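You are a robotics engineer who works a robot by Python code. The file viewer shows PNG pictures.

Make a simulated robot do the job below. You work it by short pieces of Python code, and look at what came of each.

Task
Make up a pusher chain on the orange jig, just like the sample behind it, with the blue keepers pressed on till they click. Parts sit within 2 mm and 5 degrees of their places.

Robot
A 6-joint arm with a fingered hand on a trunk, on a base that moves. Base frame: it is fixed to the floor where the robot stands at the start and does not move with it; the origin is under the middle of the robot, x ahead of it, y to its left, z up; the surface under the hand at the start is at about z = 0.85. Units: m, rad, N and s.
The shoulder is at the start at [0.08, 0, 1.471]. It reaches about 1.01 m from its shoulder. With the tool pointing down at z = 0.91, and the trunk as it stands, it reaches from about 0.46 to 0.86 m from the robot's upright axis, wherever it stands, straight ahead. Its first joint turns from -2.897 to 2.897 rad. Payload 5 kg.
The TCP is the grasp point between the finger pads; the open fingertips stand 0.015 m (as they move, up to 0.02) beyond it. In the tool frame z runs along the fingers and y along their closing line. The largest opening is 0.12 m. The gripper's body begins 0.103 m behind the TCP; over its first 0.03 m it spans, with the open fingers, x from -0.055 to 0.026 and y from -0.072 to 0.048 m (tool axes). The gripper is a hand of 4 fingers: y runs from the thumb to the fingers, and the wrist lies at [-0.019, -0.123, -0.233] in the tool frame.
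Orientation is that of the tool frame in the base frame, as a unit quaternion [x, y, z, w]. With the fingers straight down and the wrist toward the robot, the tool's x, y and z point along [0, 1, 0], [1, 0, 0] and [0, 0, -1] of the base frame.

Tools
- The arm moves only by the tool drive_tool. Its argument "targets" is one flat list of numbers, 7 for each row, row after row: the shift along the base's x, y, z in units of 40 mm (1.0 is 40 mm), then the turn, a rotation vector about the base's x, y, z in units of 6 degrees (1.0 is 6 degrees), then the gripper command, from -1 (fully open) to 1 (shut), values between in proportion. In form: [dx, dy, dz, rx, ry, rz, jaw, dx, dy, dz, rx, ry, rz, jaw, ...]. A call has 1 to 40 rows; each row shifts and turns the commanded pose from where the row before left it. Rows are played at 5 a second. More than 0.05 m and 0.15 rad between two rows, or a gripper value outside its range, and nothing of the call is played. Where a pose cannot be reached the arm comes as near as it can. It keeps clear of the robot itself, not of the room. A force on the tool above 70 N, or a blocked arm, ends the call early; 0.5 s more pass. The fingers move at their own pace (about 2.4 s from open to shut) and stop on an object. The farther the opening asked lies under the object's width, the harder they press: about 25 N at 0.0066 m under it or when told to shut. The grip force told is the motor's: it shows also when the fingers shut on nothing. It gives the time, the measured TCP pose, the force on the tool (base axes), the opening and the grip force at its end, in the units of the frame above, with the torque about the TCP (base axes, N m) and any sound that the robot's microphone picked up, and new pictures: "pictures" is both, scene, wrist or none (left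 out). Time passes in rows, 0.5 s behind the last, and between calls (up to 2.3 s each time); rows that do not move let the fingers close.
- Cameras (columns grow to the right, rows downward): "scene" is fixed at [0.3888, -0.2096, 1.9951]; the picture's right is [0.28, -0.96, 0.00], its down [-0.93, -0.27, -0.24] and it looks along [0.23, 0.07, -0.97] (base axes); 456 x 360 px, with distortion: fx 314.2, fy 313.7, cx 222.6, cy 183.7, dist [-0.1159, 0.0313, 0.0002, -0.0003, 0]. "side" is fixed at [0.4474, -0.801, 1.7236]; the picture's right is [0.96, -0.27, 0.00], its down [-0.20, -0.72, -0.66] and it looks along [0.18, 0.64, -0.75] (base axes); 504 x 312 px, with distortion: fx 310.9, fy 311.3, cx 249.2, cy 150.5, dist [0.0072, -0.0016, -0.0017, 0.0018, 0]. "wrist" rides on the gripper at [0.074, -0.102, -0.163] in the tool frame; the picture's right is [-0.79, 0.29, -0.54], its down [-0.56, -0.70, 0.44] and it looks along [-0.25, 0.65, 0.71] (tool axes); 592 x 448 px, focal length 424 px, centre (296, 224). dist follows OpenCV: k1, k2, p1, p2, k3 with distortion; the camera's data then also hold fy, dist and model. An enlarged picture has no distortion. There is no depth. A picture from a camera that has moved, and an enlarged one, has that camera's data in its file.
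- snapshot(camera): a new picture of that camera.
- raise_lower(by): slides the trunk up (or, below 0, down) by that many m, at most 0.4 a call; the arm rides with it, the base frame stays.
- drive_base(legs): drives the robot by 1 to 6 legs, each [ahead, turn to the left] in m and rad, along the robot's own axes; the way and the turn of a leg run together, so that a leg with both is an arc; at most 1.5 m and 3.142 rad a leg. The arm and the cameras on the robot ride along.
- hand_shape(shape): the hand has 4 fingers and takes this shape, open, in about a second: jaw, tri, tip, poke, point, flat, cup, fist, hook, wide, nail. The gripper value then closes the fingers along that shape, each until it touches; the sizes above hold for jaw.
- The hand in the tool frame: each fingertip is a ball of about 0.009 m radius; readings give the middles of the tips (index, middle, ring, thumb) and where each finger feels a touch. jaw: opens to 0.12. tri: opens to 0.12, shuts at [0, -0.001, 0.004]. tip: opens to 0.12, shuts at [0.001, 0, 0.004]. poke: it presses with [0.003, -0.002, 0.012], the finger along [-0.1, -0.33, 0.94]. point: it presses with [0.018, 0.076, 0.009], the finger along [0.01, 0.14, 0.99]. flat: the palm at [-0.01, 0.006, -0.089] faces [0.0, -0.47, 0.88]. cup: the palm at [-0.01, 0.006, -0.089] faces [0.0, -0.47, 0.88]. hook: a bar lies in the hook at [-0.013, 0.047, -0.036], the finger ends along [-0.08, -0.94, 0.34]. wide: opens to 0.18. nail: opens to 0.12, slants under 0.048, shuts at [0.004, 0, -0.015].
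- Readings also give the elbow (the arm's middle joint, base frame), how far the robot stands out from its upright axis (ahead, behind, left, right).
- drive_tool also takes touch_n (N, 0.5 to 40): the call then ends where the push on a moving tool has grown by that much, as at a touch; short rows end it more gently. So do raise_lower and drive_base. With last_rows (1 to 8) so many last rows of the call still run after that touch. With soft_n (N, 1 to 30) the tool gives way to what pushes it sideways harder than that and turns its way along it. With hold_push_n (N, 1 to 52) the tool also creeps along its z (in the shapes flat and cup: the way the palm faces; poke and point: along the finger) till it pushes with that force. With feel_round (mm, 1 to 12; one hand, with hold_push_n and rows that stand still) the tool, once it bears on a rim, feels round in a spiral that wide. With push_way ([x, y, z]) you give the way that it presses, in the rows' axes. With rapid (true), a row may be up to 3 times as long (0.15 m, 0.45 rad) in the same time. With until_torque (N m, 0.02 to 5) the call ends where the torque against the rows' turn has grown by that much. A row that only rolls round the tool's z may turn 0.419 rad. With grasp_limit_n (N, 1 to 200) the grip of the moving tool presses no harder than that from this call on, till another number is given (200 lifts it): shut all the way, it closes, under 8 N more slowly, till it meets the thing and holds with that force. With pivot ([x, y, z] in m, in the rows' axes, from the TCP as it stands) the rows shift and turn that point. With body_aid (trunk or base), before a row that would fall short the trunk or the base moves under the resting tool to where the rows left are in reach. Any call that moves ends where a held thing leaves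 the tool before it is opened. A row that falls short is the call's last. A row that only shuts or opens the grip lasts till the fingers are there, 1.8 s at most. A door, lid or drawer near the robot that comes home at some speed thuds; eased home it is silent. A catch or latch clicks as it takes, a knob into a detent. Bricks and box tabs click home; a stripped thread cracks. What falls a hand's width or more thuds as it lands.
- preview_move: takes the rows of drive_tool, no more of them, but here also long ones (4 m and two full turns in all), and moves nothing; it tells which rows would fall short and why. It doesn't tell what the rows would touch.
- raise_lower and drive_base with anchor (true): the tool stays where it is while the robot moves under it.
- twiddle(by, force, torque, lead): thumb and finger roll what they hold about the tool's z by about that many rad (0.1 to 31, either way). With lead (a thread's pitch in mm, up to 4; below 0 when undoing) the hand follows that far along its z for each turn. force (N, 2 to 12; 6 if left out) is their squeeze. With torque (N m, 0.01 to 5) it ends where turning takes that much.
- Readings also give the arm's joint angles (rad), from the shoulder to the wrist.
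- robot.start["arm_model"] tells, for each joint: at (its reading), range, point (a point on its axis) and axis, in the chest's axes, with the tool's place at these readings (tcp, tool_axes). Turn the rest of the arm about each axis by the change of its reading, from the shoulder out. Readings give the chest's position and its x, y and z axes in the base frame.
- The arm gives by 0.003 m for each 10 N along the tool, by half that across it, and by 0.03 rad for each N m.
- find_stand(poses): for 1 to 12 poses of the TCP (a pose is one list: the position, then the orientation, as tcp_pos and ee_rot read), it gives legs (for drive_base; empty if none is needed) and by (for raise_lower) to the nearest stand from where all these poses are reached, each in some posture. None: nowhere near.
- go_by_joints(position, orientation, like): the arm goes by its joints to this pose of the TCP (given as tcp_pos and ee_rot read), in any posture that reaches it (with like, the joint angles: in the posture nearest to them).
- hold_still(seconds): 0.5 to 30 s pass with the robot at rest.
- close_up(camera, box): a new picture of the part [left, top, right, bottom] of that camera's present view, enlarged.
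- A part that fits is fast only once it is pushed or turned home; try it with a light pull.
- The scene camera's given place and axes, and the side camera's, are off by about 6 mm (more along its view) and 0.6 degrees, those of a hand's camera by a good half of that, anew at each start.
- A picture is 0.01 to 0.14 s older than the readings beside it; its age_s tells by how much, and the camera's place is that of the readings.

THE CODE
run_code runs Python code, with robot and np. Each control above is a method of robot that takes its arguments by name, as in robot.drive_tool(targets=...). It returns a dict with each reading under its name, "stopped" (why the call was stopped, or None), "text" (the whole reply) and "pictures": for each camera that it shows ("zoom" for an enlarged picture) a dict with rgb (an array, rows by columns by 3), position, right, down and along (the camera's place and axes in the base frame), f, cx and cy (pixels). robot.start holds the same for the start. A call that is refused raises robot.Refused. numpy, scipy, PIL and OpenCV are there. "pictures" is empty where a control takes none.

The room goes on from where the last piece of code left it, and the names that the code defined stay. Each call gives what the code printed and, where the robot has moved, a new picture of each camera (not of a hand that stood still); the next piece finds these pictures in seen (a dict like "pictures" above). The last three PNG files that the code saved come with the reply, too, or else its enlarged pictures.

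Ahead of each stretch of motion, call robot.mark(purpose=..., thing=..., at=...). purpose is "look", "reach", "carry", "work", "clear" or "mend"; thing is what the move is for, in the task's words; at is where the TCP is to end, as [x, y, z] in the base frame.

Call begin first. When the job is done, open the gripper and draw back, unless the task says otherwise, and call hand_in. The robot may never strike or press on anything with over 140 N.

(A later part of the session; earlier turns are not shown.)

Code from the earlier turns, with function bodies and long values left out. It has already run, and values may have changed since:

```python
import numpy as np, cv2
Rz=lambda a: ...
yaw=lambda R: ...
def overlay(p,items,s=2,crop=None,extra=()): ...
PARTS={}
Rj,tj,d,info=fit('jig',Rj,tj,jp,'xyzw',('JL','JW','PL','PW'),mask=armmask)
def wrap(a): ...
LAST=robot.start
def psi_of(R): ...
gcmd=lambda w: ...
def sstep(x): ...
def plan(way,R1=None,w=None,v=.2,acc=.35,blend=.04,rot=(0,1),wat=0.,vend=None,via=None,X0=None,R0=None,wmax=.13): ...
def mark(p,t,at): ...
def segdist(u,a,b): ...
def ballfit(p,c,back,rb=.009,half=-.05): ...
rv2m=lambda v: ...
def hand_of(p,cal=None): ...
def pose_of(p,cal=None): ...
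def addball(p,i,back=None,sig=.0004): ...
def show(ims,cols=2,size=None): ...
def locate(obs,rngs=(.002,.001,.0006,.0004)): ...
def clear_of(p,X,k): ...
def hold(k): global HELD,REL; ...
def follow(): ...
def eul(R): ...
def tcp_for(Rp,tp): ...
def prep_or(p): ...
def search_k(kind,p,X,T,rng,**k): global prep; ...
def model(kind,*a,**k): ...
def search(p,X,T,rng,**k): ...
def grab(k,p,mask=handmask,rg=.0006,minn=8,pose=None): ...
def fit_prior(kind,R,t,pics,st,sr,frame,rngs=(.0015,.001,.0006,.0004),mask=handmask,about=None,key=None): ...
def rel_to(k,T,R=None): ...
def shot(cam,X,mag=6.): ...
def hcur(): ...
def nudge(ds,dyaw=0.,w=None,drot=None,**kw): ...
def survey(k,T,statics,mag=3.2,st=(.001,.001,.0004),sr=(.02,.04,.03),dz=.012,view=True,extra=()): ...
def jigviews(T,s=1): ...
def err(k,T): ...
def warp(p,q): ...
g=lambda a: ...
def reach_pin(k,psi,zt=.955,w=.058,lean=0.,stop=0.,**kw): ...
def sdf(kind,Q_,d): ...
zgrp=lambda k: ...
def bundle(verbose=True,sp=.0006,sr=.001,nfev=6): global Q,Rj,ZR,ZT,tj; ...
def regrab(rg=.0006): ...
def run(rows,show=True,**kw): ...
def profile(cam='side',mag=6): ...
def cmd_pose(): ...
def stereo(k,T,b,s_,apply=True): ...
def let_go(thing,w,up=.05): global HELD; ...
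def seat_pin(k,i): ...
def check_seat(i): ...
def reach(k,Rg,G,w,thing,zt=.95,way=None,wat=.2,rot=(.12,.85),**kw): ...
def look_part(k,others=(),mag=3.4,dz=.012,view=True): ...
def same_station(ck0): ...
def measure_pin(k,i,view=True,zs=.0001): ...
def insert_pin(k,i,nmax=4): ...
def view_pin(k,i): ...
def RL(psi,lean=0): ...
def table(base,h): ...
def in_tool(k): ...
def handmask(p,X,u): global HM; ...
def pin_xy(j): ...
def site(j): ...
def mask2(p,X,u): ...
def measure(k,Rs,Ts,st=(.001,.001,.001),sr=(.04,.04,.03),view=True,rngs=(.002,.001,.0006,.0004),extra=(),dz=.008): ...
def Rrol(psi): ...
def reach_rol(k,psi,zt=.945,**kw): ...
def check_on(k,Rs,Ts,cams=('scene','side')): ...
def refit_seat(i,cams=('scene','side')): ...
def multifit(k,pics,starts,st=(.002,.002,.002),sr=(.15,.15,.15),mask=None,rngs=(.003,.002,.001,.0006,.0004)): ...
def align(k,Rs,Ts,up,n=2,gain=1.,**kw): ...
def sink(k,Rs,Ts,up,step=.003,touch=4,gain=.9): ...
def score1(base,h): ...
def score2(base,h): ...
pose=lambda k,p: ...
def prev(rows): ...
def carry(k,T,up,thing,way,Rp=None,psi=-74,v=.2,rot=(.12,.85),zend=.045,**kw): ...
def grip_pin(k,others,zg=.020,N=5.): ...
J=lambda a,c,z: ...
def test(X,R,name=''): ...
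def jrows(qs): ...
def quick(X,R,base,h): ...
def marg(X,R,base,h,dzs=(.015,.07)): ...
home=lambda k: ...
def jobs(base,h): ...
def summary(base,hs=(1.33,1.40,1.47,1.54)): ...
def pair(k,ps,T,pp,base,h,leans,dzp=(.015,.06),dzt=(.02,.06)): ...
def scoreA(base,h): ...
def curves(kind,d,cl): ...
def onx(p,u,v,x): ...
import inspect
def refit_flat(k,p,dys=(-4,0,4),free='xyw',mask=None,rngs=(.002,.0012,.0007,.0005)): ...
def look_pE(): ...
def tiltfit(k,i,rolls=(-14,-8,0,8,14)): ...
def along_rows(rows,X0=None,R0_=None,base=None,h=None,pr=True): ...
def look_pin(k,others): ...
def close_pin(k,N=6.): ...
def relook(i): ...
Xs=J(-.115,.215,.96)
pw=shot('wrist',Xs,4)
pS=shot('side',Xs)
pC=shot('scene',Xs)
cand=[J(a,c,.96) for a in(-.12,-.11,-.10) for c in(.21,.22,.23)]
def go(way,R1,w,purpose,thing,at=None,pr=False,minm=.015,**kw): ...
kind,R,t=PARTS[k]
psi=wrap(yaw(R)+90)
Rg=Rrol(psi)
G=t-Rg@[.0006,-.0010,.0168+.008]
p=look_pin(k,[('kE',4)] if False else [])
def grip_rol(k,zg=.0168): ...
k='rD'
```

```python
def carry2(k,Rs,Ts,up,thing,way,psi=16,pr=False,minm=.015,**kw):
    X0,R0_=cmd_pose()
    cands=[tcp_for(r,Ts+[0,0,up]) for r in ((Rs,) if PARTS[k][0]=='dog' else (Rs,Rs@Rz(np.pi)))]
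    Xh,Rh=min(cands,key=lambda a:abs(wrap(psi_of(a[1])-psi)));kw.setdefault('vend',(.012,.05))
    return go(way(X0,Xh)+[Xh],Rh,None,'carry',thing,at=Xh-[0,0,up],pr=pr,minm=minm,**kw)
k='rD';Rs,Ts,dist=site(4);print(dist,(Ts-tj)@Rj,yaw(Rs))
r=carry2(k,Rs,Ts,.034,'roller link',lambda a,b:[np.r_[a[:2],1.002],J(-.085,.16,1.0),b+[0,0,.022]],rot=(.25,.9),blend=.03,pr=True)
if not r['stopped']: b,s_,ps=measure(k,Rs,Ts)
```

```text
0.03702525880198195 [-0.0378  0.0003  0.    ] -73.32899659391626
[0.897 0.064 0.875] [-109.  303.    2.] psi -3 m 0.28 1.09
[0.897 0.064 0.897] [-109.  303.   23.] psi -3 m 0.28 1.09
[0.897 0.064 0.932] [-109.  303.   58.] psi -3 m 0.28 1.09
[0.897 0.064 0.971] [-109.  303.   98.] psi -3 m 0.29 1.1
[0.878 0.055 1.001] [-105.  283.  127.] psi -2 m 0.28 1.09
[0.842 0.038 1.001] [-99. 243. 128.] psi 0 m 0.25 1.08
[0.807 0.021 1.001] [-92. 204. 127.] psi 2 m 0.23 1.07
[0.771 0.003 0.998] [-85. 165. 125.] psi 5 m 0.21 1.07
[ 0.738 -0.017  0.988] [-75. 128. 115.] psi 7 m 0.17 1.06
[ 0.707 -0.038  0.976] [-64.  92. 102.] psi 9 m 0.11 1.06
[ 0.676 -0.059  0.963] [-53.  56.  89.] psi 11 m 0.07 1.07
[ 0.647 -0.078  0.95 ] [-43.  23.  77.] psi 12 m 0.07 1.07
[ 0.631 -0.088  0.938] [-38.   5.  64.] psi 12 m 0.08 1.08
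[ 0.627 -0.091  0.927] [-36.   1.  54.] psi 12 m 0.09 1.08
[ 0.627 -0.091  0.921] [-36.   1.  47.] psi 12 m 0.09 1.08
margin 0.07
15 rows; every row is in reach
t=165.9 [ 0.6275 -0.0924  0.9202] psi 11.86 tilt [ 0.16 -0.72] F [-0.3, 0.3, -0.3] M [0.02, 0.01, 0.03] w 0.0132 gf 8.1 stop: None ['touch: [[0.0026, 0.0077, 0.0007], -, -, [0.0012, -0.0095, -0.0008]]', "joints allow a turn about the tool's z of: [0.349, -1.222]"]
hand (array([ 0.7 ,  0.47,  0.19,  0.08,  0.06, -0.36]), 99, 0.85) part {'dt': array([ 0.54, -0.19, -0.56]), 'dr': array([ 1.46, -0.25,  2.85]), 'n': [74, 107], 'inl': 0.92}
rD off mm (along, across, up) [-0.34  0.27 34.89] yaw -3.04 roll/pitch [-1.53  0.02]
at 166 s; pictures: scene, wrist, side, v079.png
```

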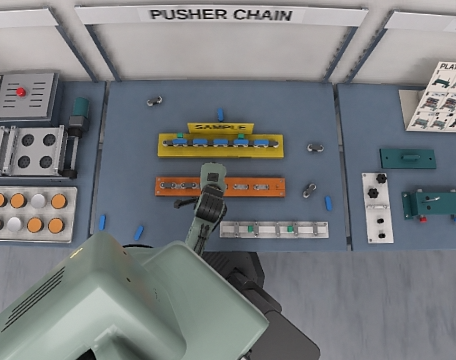

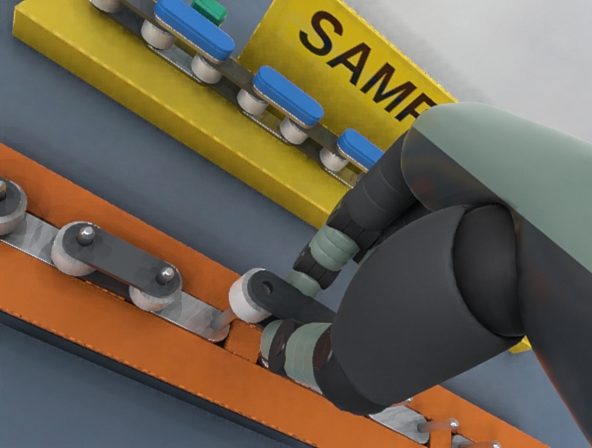

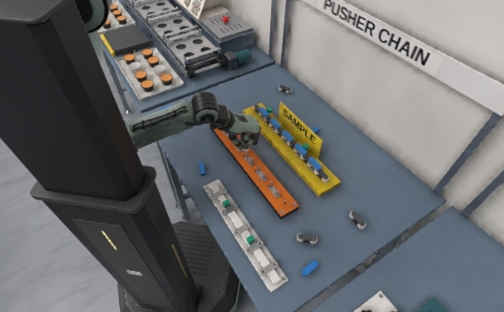

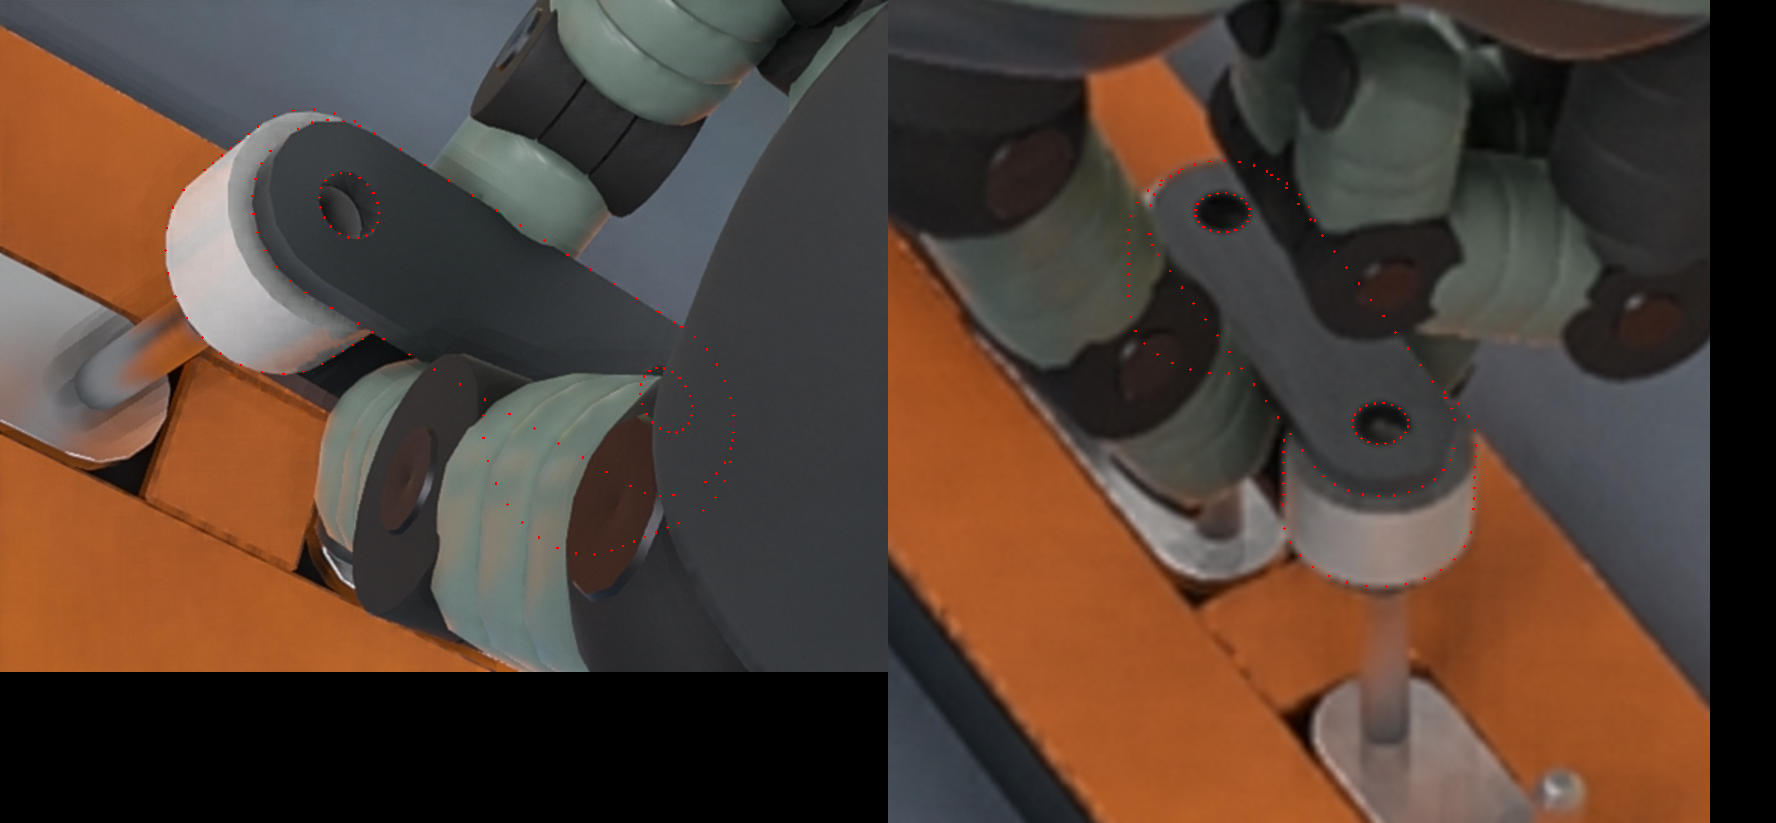

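```python
k='rD';align(k,Rs,Ts,.0305);b,s_,ps=measure(k,Rs,Ts)
```

```text
t=166.7 [ 0.6264 -0.092   0.9174] psi 14.95 tilt [ 0.64 -2.37] F [-0.2, -0.6, -0.2] M [0.03, -0.01, -0.01] w 0.0132 gf 7.5 stop: None ['touch: [[0.0021, 0.0084, 0.0014], -, -, [0.0003, -0.0089, -0.0009]]', "joints allow a turn about the tool's z of: [0.349, -1.222]"]
hand (array([ 0.34,  0.73, -0.04,  0.01,  0.17, -0.07]), 101, 0.83) part {'dt': array([-0.04, -0.04,  0.16]), 'dr': array([0.06, 0.16, 0.3 ]), 'n': [75, 111], 'inl': 0.89}
rD off mm (along, across, up) [-0.06  0.19 30.83] yaw -0.26 roll/pitch [0.09 0.16]
at 167 s; pictures: scene, wrist, side, v080.png
```

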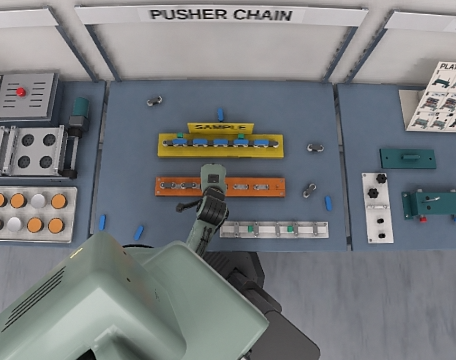

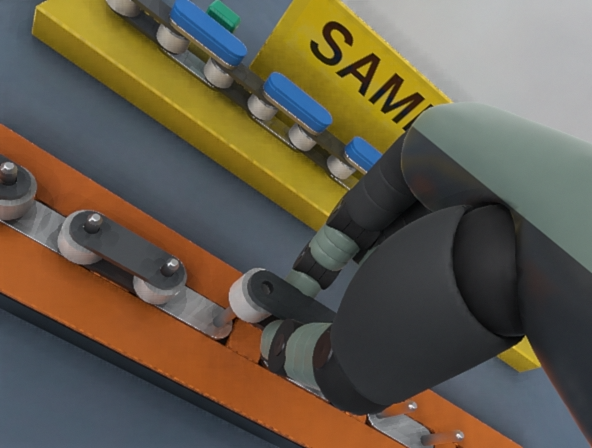

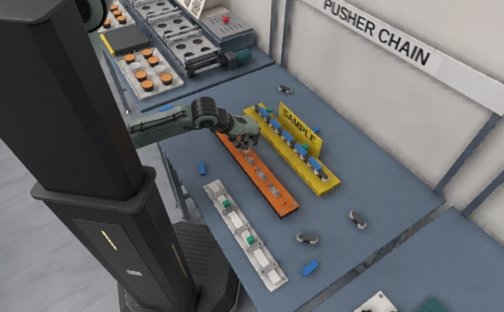

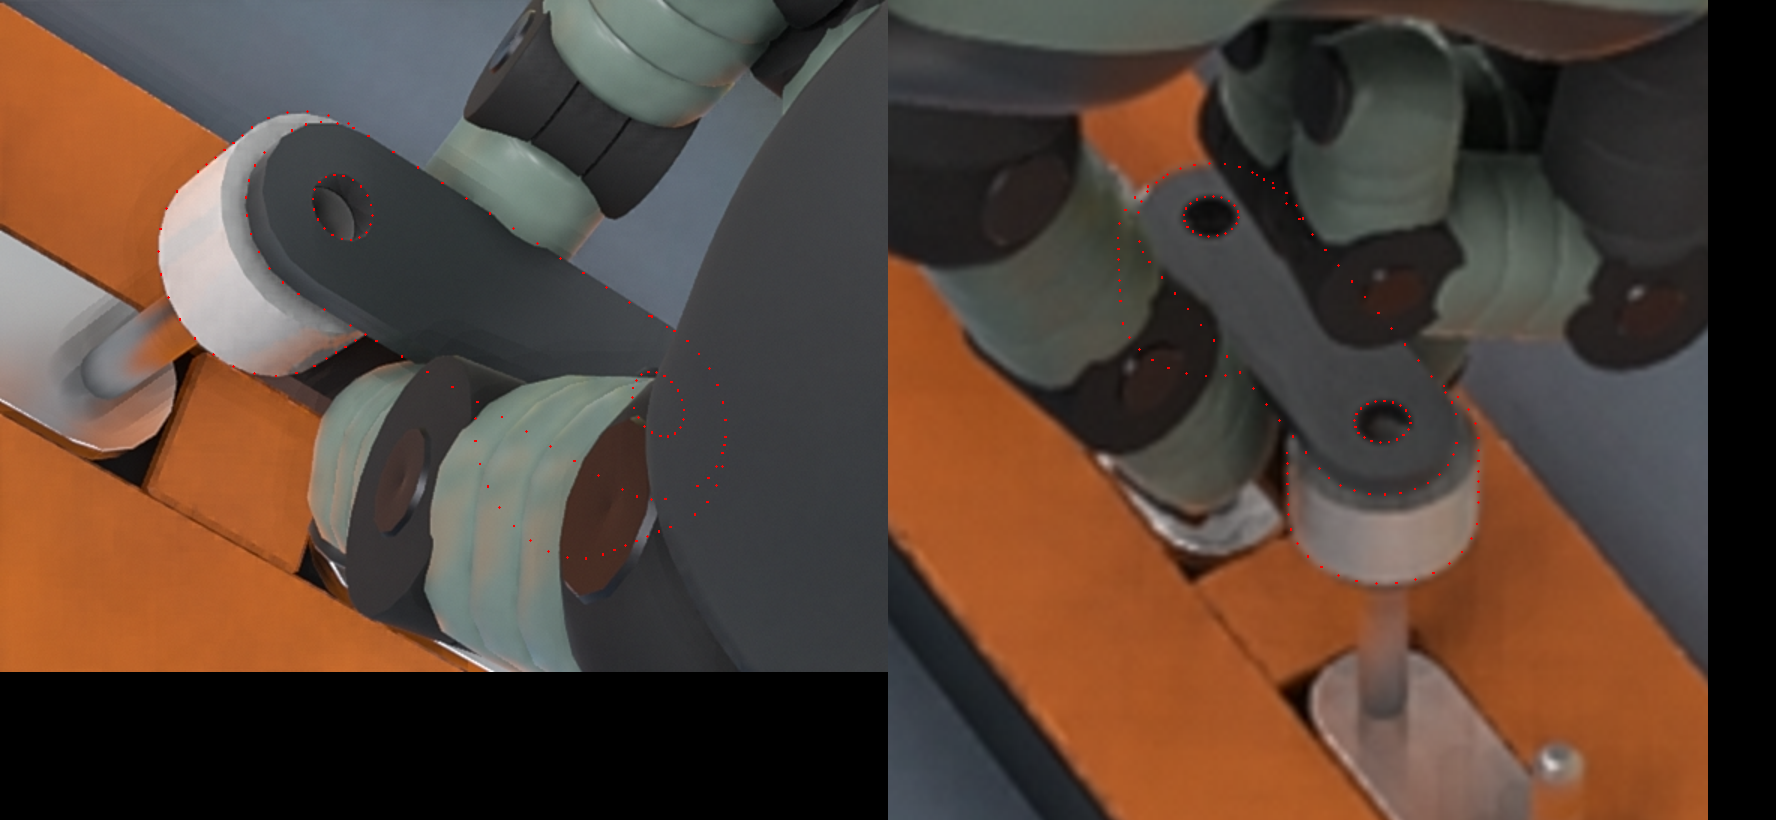

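```python
k='rD';r=sink(k,Rs,Ts,.005);b,s_,ps=measure(k,Rs,Ts)
```

```text
t=169.1 [ 0.6266 -0.0919  0.8912] psi 14.79 tilt [ 0.63 -2.37] F [-0.1, 0.2, -0.3] M [0.0, 0.01, 0.0] w 0.0132 gf 7.9 stop: None ['touch: [[0.0022, 0.0081, 0.0004], -, -, [0.0011, -0.0092, 0.0005]]', "joints allow a turn about the tool's z of: [0.349, -1.396]"]
hand (array([ 0.53,  0.16,  0.2 , -0.38,  0.05,  0.66]), 73, 0.94) part {'dt': array([ 0.16, -0.12, -0.51]), 'dr': array([ 0.25, -0.25, -0.12]), 'n': [70, 89], 'inl': 0.86}
rD off mm (along, across, up) [ 0.07 -1.16  4.99] yaw -0.24 roll/pitch [-0.18 -0.1 ]
at 169 s; pictures: scene, wrist, side, v081.png
```

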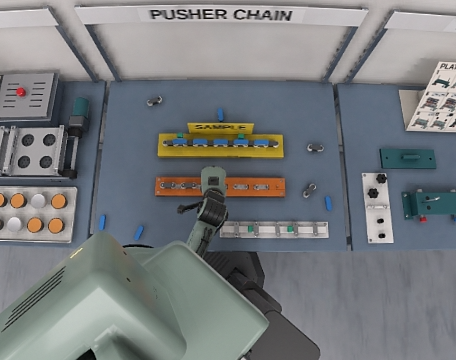

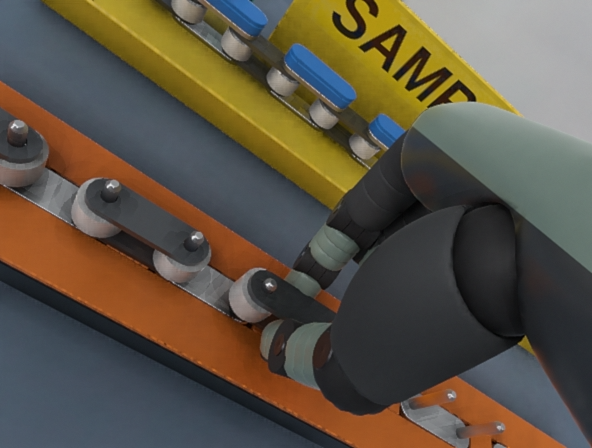

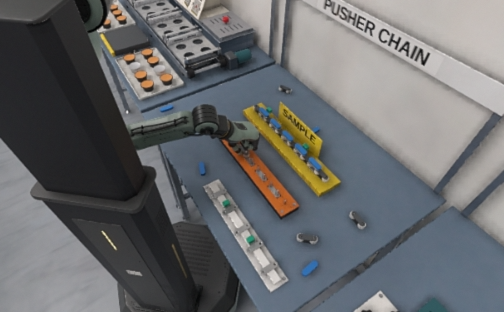

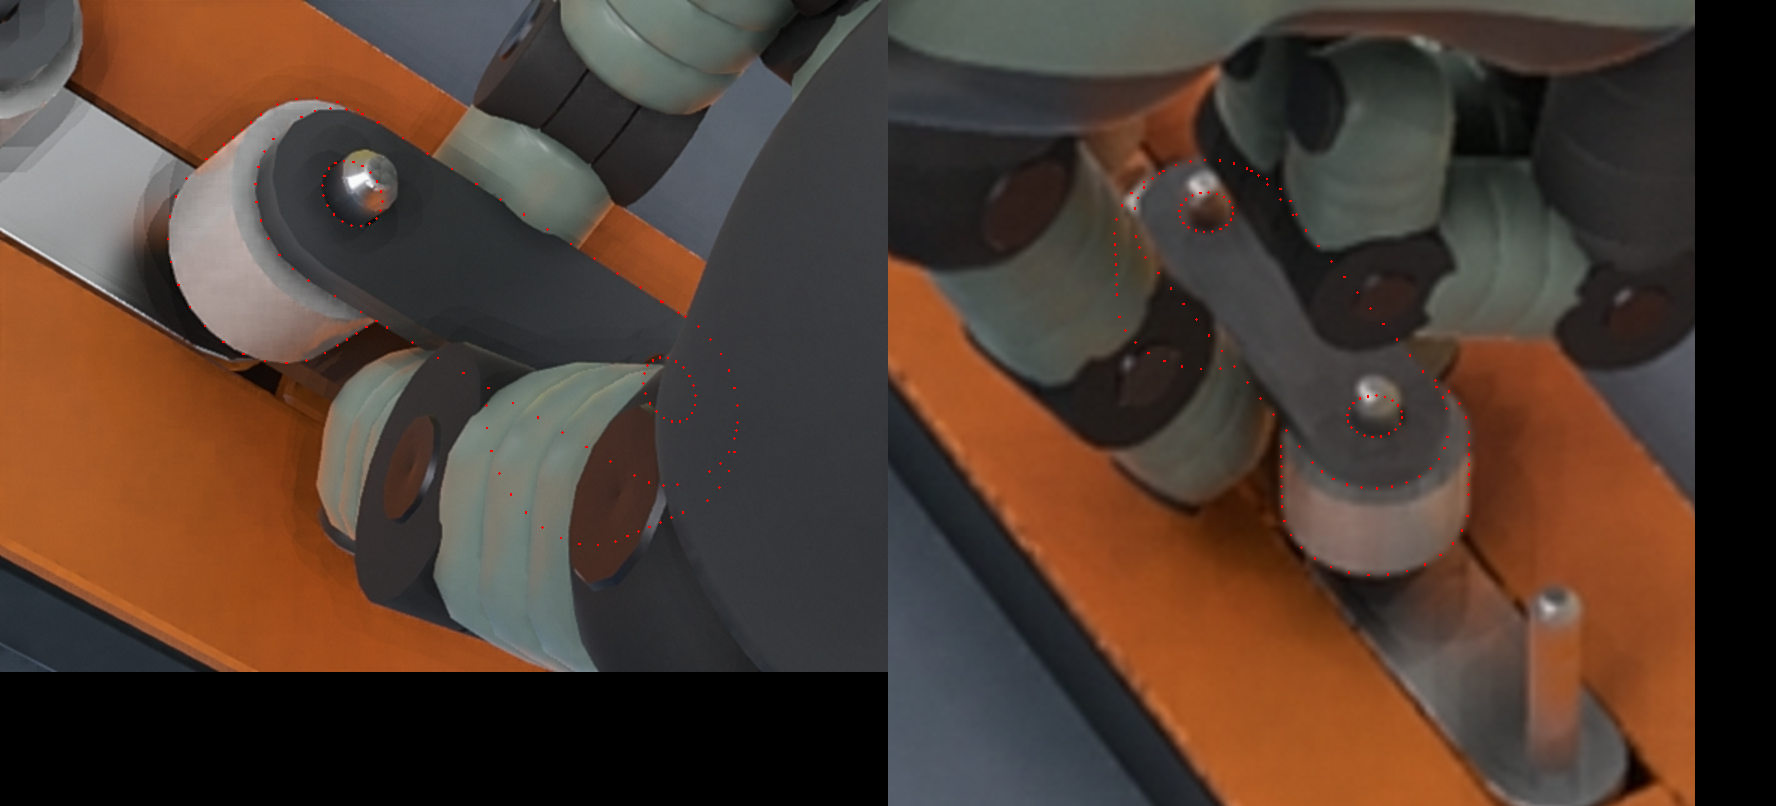

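```python
def next_rol(k,way,rot,psi=None,**kw):
    kind,R,t=PARTS[k];psi=wrap(yaw(R)+90) if psi is None else psi;Rg=Rrol(psi);G=t-Rg@[.0006,-.0010,.0168+.008]
    X0,_=cmd_pose();go(way(X0,G)+[G],Rg,.036,'reach','roller link',at=G-[0,0,.008],rot=rot,wat=.15,blend=.035,**kw)
    return look_pin(k,[])
let_go('roller link',.031)
PARTS['rD'][1:]=Rs.copy(),Ts.copy();done=('rD',Rs,Ts)
p=next_rol('rC',lambda a,b:[a+[0,0,.045],J(-.15,.12,.975),np.r_[b[:2],.96]],(.15,.85),pr=True)
show([overlay(p,[PARTS['rC']],1.2)]+check_on(*done),3)
for i in (1,2): refit_seat(i)
```

```text
t=170.8 [ 0.6266 -0.0919  0.8915] psi 14.79 tilt [ 0.63 -2.37] F [0.0, -0.2, -0.2] M [0.01, 0.02, -0.02] w 0.03 gf 0.0 stop: None ['mean force: [-0.05, 0.1, -0.08]', "joints allow a turn about the tool's z of: [0.349, -1.396]"]
[ 0.627 -0.091  0.898] [-36.   0.  25.] psi 15 m 0.10 1.08
[ 0.628 -0.089  0.919] [-38.   2.  46.] psi 15 m 0.10 1.08
[ 0.641 -0.067  0.942] [-55.  20.  68.] psi 15 m 0.06 1.08
[ 0.66  -0.034  0.951] [-82.  48.  78.] psi 16 m 0.04 1.07
[ 0.679 -0.     0.961] [-108.   76.   87.] psi 18 m 0.06 1.07
[0.699 0.033 0.97 ] [-135.  105.   96.] psi 20 m 0.11 1.06
[0.723 0.064 0.973] [-158.  137.  100.] psi 23 m 0.17 1.06
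[0.752 0.092 0.972] [-176.  172.   98.] psi 26 m 0.21 1.06
[0.781 0.119 0.969] [-194.  207.   96.] psi 29 m 0.23 1.07
[0.81  0.146 0.967] [-212.  243.   94.] psi 32 m 0.25 1.08
[0.839 0.173 0.965] [-229.  278.   91.] psi 35 m 0.28 1.09
[0.868 0.2   0.963] [-247.  314.   89.] psi 37 m 0.32 1.11
[0.895 0.226 0.953] [-264.  348.   80.] psi 39 m 0.37 1.13
[0.903 0.233 0.919] [-269.  357.   46.] psi 39 m 0.38 1.13
[0.903 0.233 0.895] [-269.  357.   22.] psi 39 m 0.38 1.13
[0.903 0.233 0.883] [-269.  357.    9.] psi 39 m 0.38 1.13
[0.903 0.233 0.875] [-269.  357.    2.] psi 39 m 0.38 1.13
margin 0.04
17 rows; every row is in reach
t=174.6 [0.9025 0.2335 0.8755] psi 39.07 tilt [ 1.67 -1.81] F [-0.3, 0.0, 0.0] M [0.03, -0.01, 0.01] w 0.0339 gf 0.1 stop: None ["joints allow a turn about the tool's z of: [1.571, -0.873]"]
(array([-0.94,  0.96,  0.49, -0.34,  0.28,  0.14]), 105, 0.88)
scores [78, 78, 78, 78, 78] moved [ 0.   -0.02  0.  ] 0.0
(array([-0.0014, -0.0008,  0.0252]), np.float64(-0.044827522094294636)) [[0.0008, 0.0256, 0.0043], [-0.0117, -0.005, -0.0563], [-0.033, -0.0081, -0.0654], [0.0009, -0.029, 0.0038]]
rD 0.97 off mm (along, across, up) [-0.55 -0.57 -0.15] yaw -0.50 roll/pitch [ 0.49 -0.01]
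sB [30, 24] 0.68 off mm (along, across, up) [ 0.57 -0.37 -3.07] yaw -1.64 roll/pitch [0. 0.]
sA [59, 61] 0.85 off mm (along, across, up) [-0.43 -0.11 -3.07] yaw 1.17 roll/pitch [0. 0.]
at 175 s; pictures: scene, wrist, side, v082.png
```

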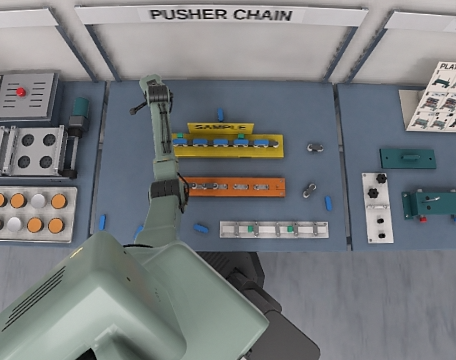

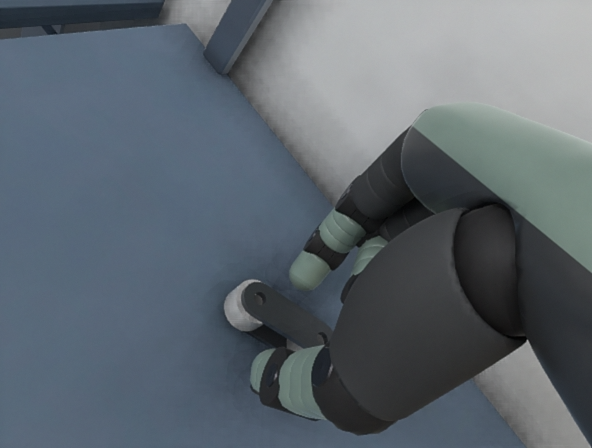

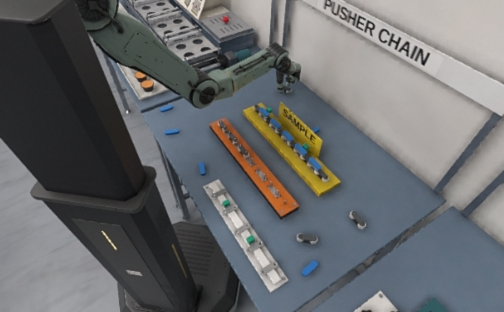

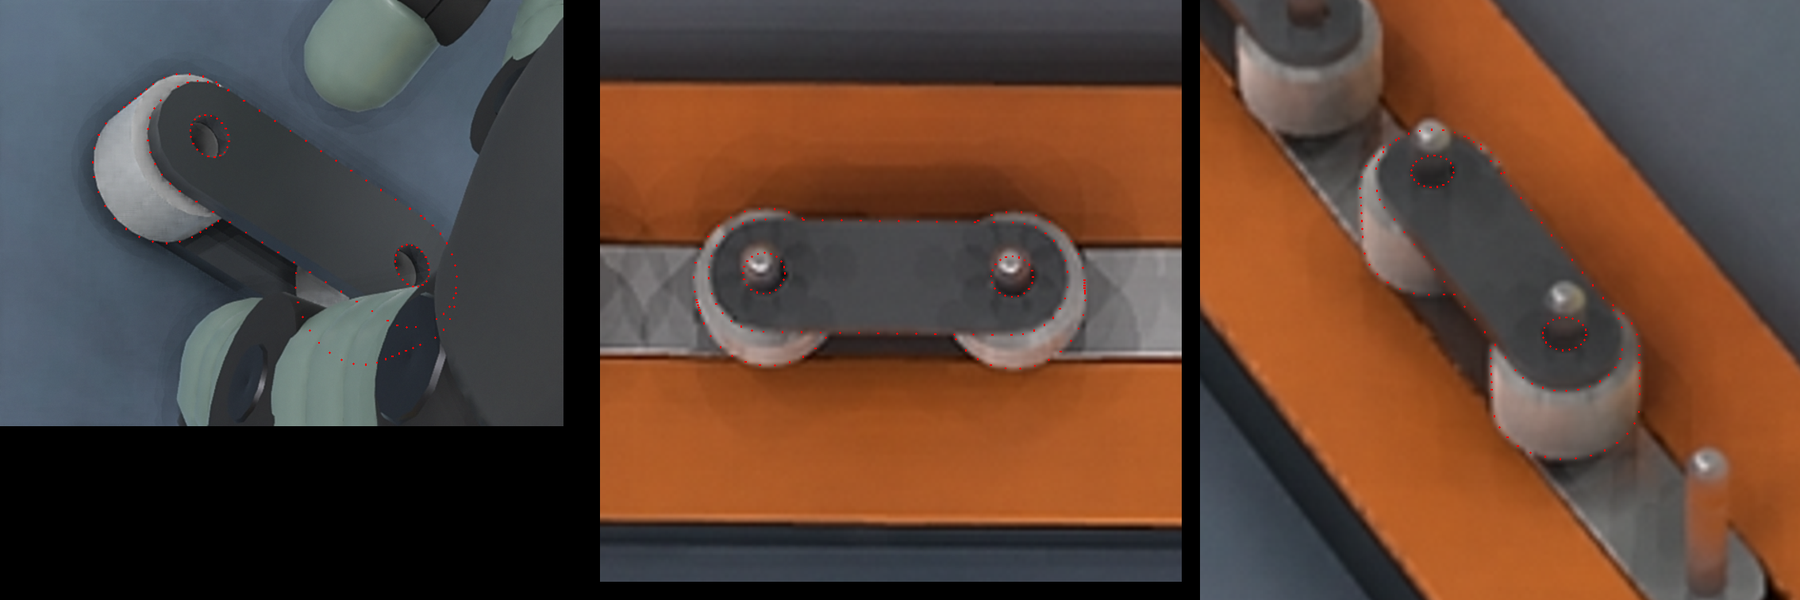

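```python
k='rC';im=grip_rol(k)
p=shot('wrist',PARTS[k][2]+[0,0,.012],3.4);s_=shot('side',PARTS[k][2])
multifit(k,[p,s_],[(0,0,0),(0,0,3),(0,0,-3)],rngs=(.002,.001,.0006,.0004));print(eul(PARTS[k][1]),in_tool(k))
Rs,Ts,dist=site(6);print(dist,(Ts-tj)@Rj,yaw(Rs))
if LAST['grip_width']>.005:
    r=carry2(k,Rs,Ts,.034,'roller link',lambda a,b:[np.r_[a[:2],.95],J(-.185,.165,.965),J(-.02,.075,.955),b+[0,0,.02]],rot=(.1,.7),blend=.05,pr=True)
    if not r['stopped']: b,s_,ps=measure(k,Rs,Ts)
```

```text
t=175.3 [0.9052 0.2323 0.8662] psi 39.07 tilt [ 1.67 -1.81] F [1.0, 0.0, -0.2] M [-0.02, -0.02, 0.0] w 0.034 gf 0.0 stop: None ["joints allow a turn about the tool's z of: [1.396, -0.698]"]
hand (array([-0.24,  0.14,  0.27, -0.37,  0.4 ,  0.12]), 100, 0.94) in tool (array([ 0.0018, -0.0009,  0.0168]), np.float64(-0.0719473679806697))
t=177.0 [0.9051 0.2322 0.866 ] psi 39.07 tilt [ 1.67 -1.81] F [-0.2, 0.4, 0.6] M [-0.01, 0.0, 0.0] w 0.0112 gf 8.0 stop: None ['mean force: [0.02, -0.05, 0.17]', 'touch: [[0.0025, 0.0102, 0.0009], -, -, [0.0004, -0.0069, -0.0014]]', "joints allow a turn about the tool's z of: [1.396, -0.698]"]
[[0.0014, 0.0137, 0.0038], [-0.0106, -0.0044, -0.0615], [-0.0325, -0.008, -0.071], [0.0005, -0.0137, 0.0033]]
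[56, 57, 68, 68, 68] 0.94 [72]
[ 1.49 -1.09] (array([0.002 , 0.001 , 0.0134]), np.float64(4.685206060342949))
[132, 132, 133] 0.89 [75, 74]
[ 1.52 -0.91] (array([0.0022, 0.0006, 0.0131]), np.float64(4.1973656691180565))
0.03826657091394296 [0.0377 0.0004 0.    ] -73.32757606066218
[0.905 0.232 0.875] [-267.  358.    1.] psi 39 m 0.38 1.13
[0.905 0.232 0.895] [-267.  358.   22.] psi 39 m 0.38 1.13
[0.9   0.229 0.929] [-265.  353.   55.] psi 39 m 0.37 1.13
[0.877 0.209 0.951] [-253.  325.   78.] psi 37 m 0.33 1.11
[0.847 0.184 0.955] [-238.  289.   82.] psi 34 m 0.29 1.1
[0.817 0.16  0.958] [-223.  253.   85.] psi 30 m 0.26 1.08
[0.787 0.135 0.961] [-207.  217.   87.] psi 27 m 0.23 1.07
[0.759 0.107 0.963] [-189.  183.   90.] psi 23 m 0.22 1.07
[0.739 0.073 0.963] [-162.  155.   90.] psi 19 m 0.20 1.06
[0.729 0.036 0.962] [-129.  134.   88.] psi 16 m 0.16 1.06
[ 0.721 -0.003  0.96 ] [-94. 116.  86.] psi 13 m 0.13 1.06
[ 0.713 -0.041  0.957] [-60.  97.  84.] psi 12 m 0.12 1.06
[ 0.701 -0.078  0.954] [-28.  75.  81.] psi 12 m 0.11 1.06
[ 0.683 -0.113  0.95 ] [ 1. 48. 76.] psi 12 m 0.11 1.07
[ 0.663 -0.142  0.944] [23. 21. 70.] psi 12 m 0.13 1.07
[ 0.651 -0.159  0.936] [36.  4. 62.] psi 12 m 0.14 1.07
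[ 0.648 -0.164  0.927] [40. -1. 54.] psi 12 m 0.15 1.07
[ 0.647 -0.164  0.921] [40. -1. 47.] psi 12 m 0.15 1.07
margin 0.11
18 rows; every row is in reach
t=181.0 [ 0.6482 -0.1654  0.9207] psi 12.66 tilt [ 0.97 -0.63] F [0.8, 0.6, -0.9] M [0.0, 0.02, 0.02] w 0.0115 gf 7.8 stop: None ['touch: [[0.0018, 0.0098, 0.0019], -, -, [0.0011, -0.007, 0.0012]]', "joints allow a turn about the tool's z of: [1.745, -1.047]"]
hand (array([ 1.19,  0.09, -0.08, -0.4 ,  0.17,  0.02]), 107, 0.84) part {'dt': array([ 0.79,  0.1 , -0.69]), 'dr': array([ 1.14, -4.32,  1.03]), 'n': [80, 99], 'inl': 0.92}
rC off mm (along, across, up) [ 1.31  1.16 34.42] yaw -0.86 roll/pitch [-1.41 -4.37]
at 181 s; pictures: scene, wrist, side, v083.png
```

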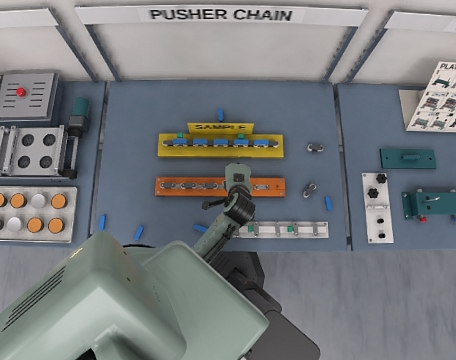

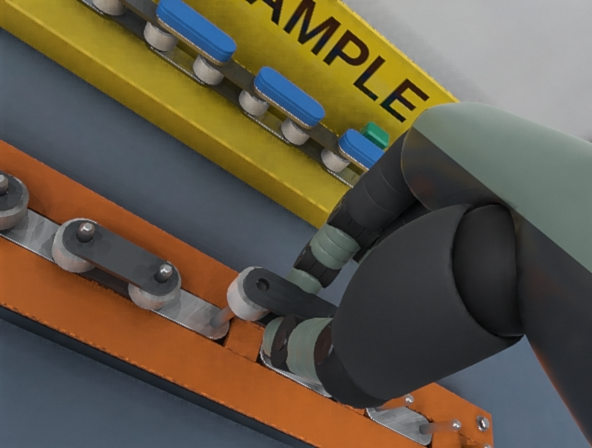

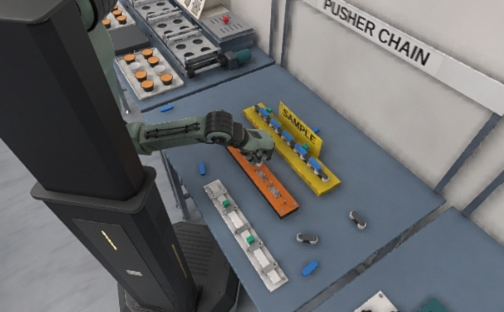

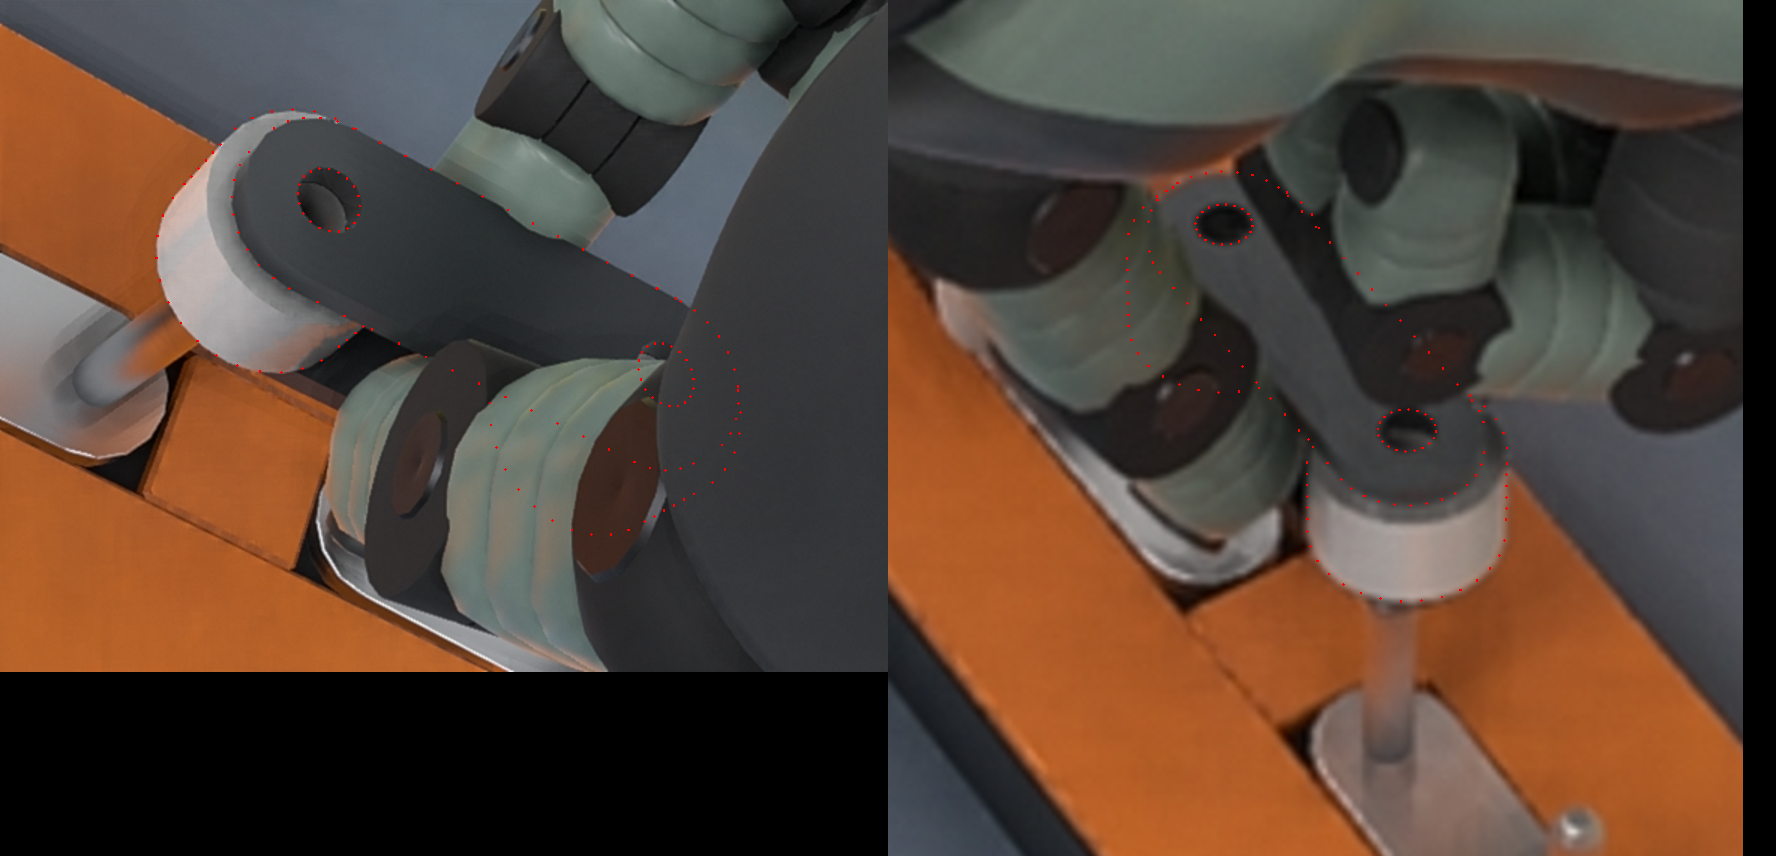

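```python
def pin_err(k,Rs,Ts):
    _,R,t=PARTS[k];R=R if R[:,0]@Rs[:,0]>0 else R@Rz(np.pi)
    return np.array([(t+R@[s*.019,0,0]-Ts)@Rs-[s*.019,0,0] for s in(-1,1)])*1e3
def put_rol(k,Rs,Ts,low=.005):
    for n in range(2):
        align(k,Rs,Ts,.0308);measure(k,Rs,Ts,view=False);e=pin_err(k,Rs,Ts);print(np.round(e,2))
        if np.abs(e[:,:2]).max()<1.1 and np.abs(eul(PARTS[k][1])).max()<1.5:
            r=sink(k,Rs,Ts,low);break
    return measure(k,Rs,Ts)
k='rC';b,s_,ps=put_rol(k,Rs,Ts,.006)
```

```text
t=182.0 [ 0.6466 -0.1653  0.9168] psi 13.16 tilt [ 5.55 -0.75] F [-0.5, 0.6, 0.2] M [-0.02, -0.02, -0.02] w 0.0115 gf 8.3 stop: None ['touch: [[0.0018, 0.01, 0.0018], -, -, [0.001, -0.0071, 0.001]]', "joints allow a turn about the tool's z of: [1.745, -1.047]"]
hand (array([-0.02,  1.69,  0.08,  0.13,  0.03,  0.84]), 101, 0.85) part {'dt': array([-0.1 ,  0.31,  0.38]), 'dr': array([ 0.07,  0.06, -0.28]), 'n': [79, 59], 'inl': 0.91}
rC off mm (along, across, up) [-1.27  0.34 30.29] yaw 0.18 roll/pitch [-0.06  0.02]
[[-1.27  0.28 30.3 ]
 [-1.27  0.4  30.28]]
t=182.7 [ 0.6462 -0.1682  0.9173] psi 13.16 tilt [ 5.57 -0.91] F [-0.5, -0.1, 0.2] M [-0.02, -0.01, 0.0] w 0.0115 gf 8.1 stop: None ['touch: [[0.0019, 0.0103, 0.0022], -, -, [0.0011, -0.0065, 0.0013]]', "joints allow a turn about the tool's z of: [1.745, -1.047]"]
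hand (array([ 0.91,  1.66, -0.31, -0.26,  0.11,  0.91]), 103, 0.85) part {'dt': array([ 0.12, -0.38, -0.49]), 'dr': array([-0.19, -0.09,  0.33]), 'n': [79, 57], 'inl': 0.9}
rC off mm (along, across, up) [ 1.17 -0.91 31.65] yaw -0.25 roll/pitch [ 0.14 -0.13]
[[ 1.17 -0.82 31.61]
 [ 1.17 -0.99 31.7 ]]
hand (array([ 0.93,  1.61, -0.3 , -0.29,  0.1 ,  0.89]), 105, 0.84) part {'dt': array([ 0.02, -0.03, -0.04]), 'dr': array([-0.01,  0.05, -0.01]), 'n': [79, 58], 'inl': 0.9}
rC off mm (along, across, up) [ 1.19 -0.94 31.7 ] yaw -0.24 roll/pitch [ 0.15 -0.08]
at 183 s; pictures: scene, wrist, side, v084.png
```

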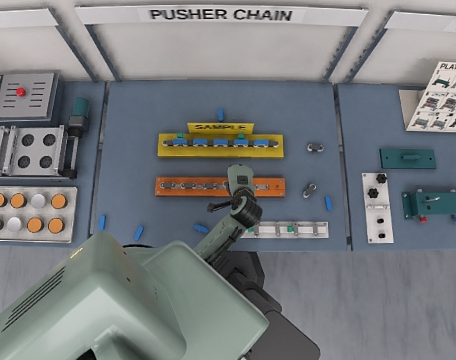

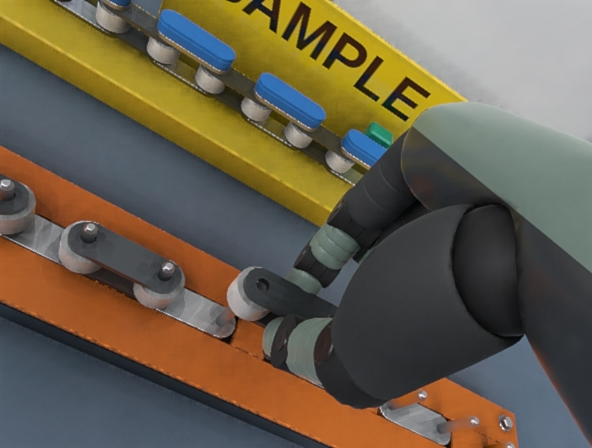

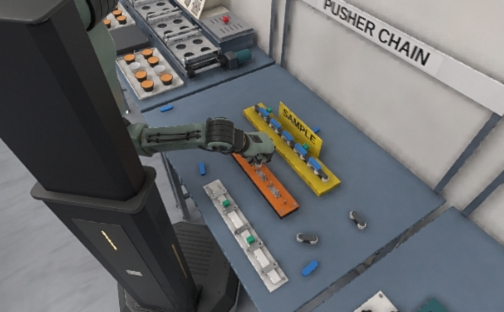

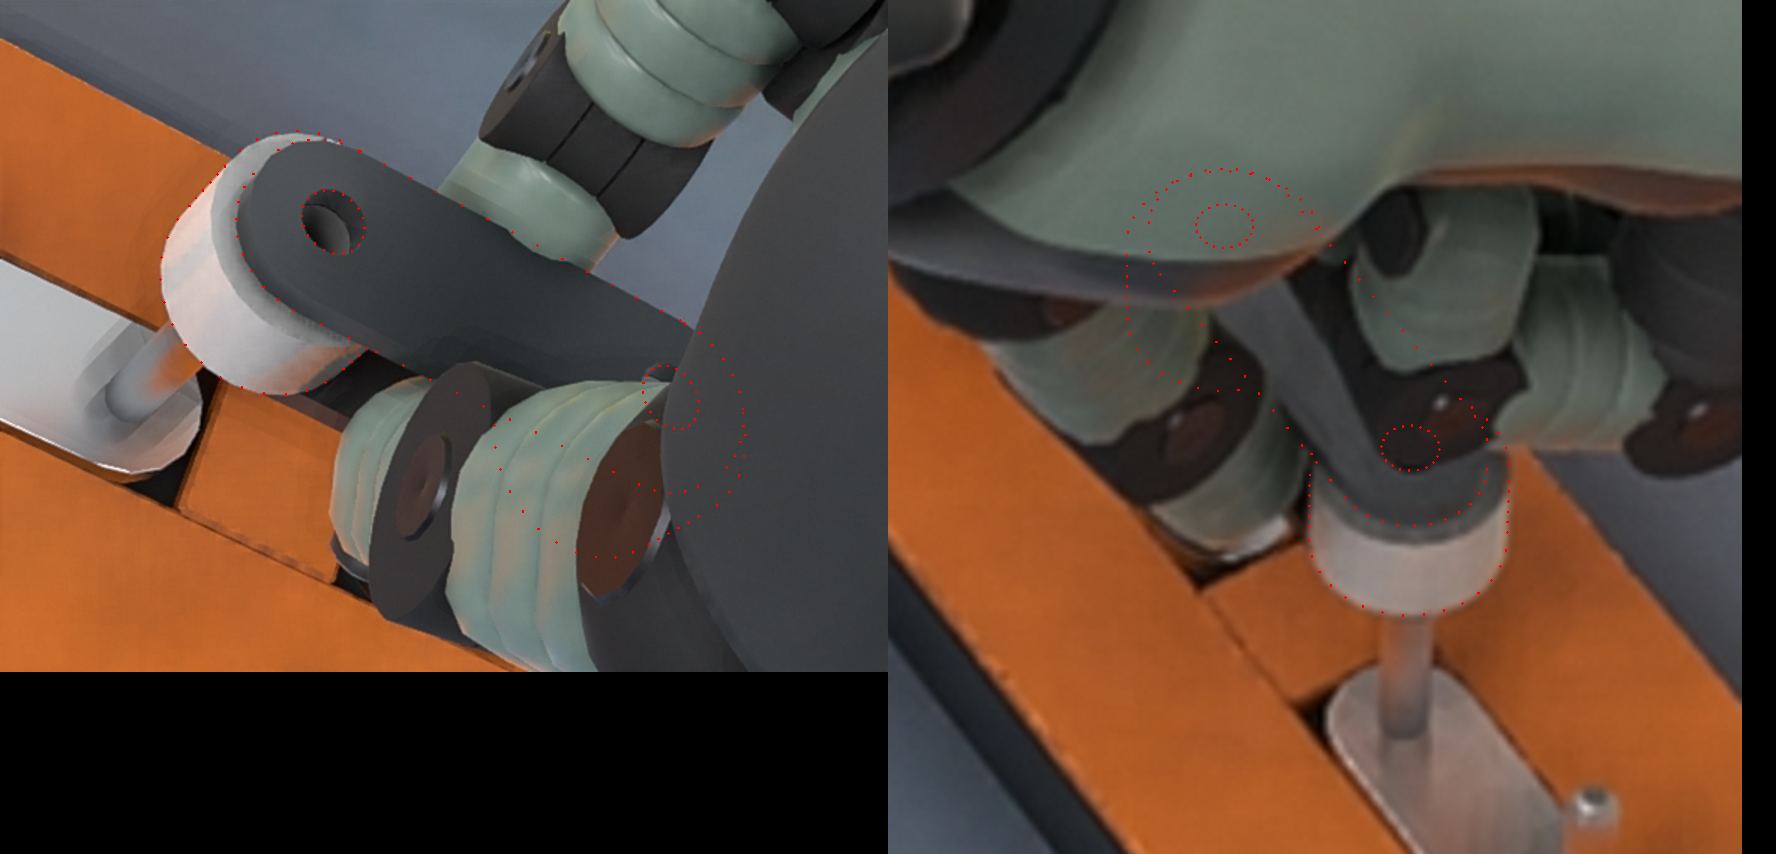

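```python
k='rC';r=sink(k,Rs,Ts,.006,gain=.55);b,s_,ps=measure(k,Rs,Ts)
```

```text
t=185.2 [ 0.6462 -0.1658  0.8916] psi 13.16 tilt [ 5.64 -0.82] F [0.4, -0.1, -0.3] M [0.01, 0.0, 0.02] w 0.0115 gf 8.3 stop: None ['touch: [[0.002, 0.0097, 0.0025], -, -, [0.0005, -0.0073, 0.0008]]', "joints allow a turn about the tool's z of: [1.92, -1.047]"]
hand (array([ 0.77,  0.23, -0.27, -0.79,  0.26,  0.94]), 72, 1.0) part {'dt': array([ 0.12, -0.22, -0.48]), 'dr': array([-0.05, -0.25, -0.09]), 'n': [72, 55], 'inl': 0.88}
rC off mm (along, across, up) [-0.03 -1.    6.6 ] yaw -0.16 roll/pitch [ 0.16 -0.28]
at 185 s; pictures: scene, wrist, side, v085.png
```

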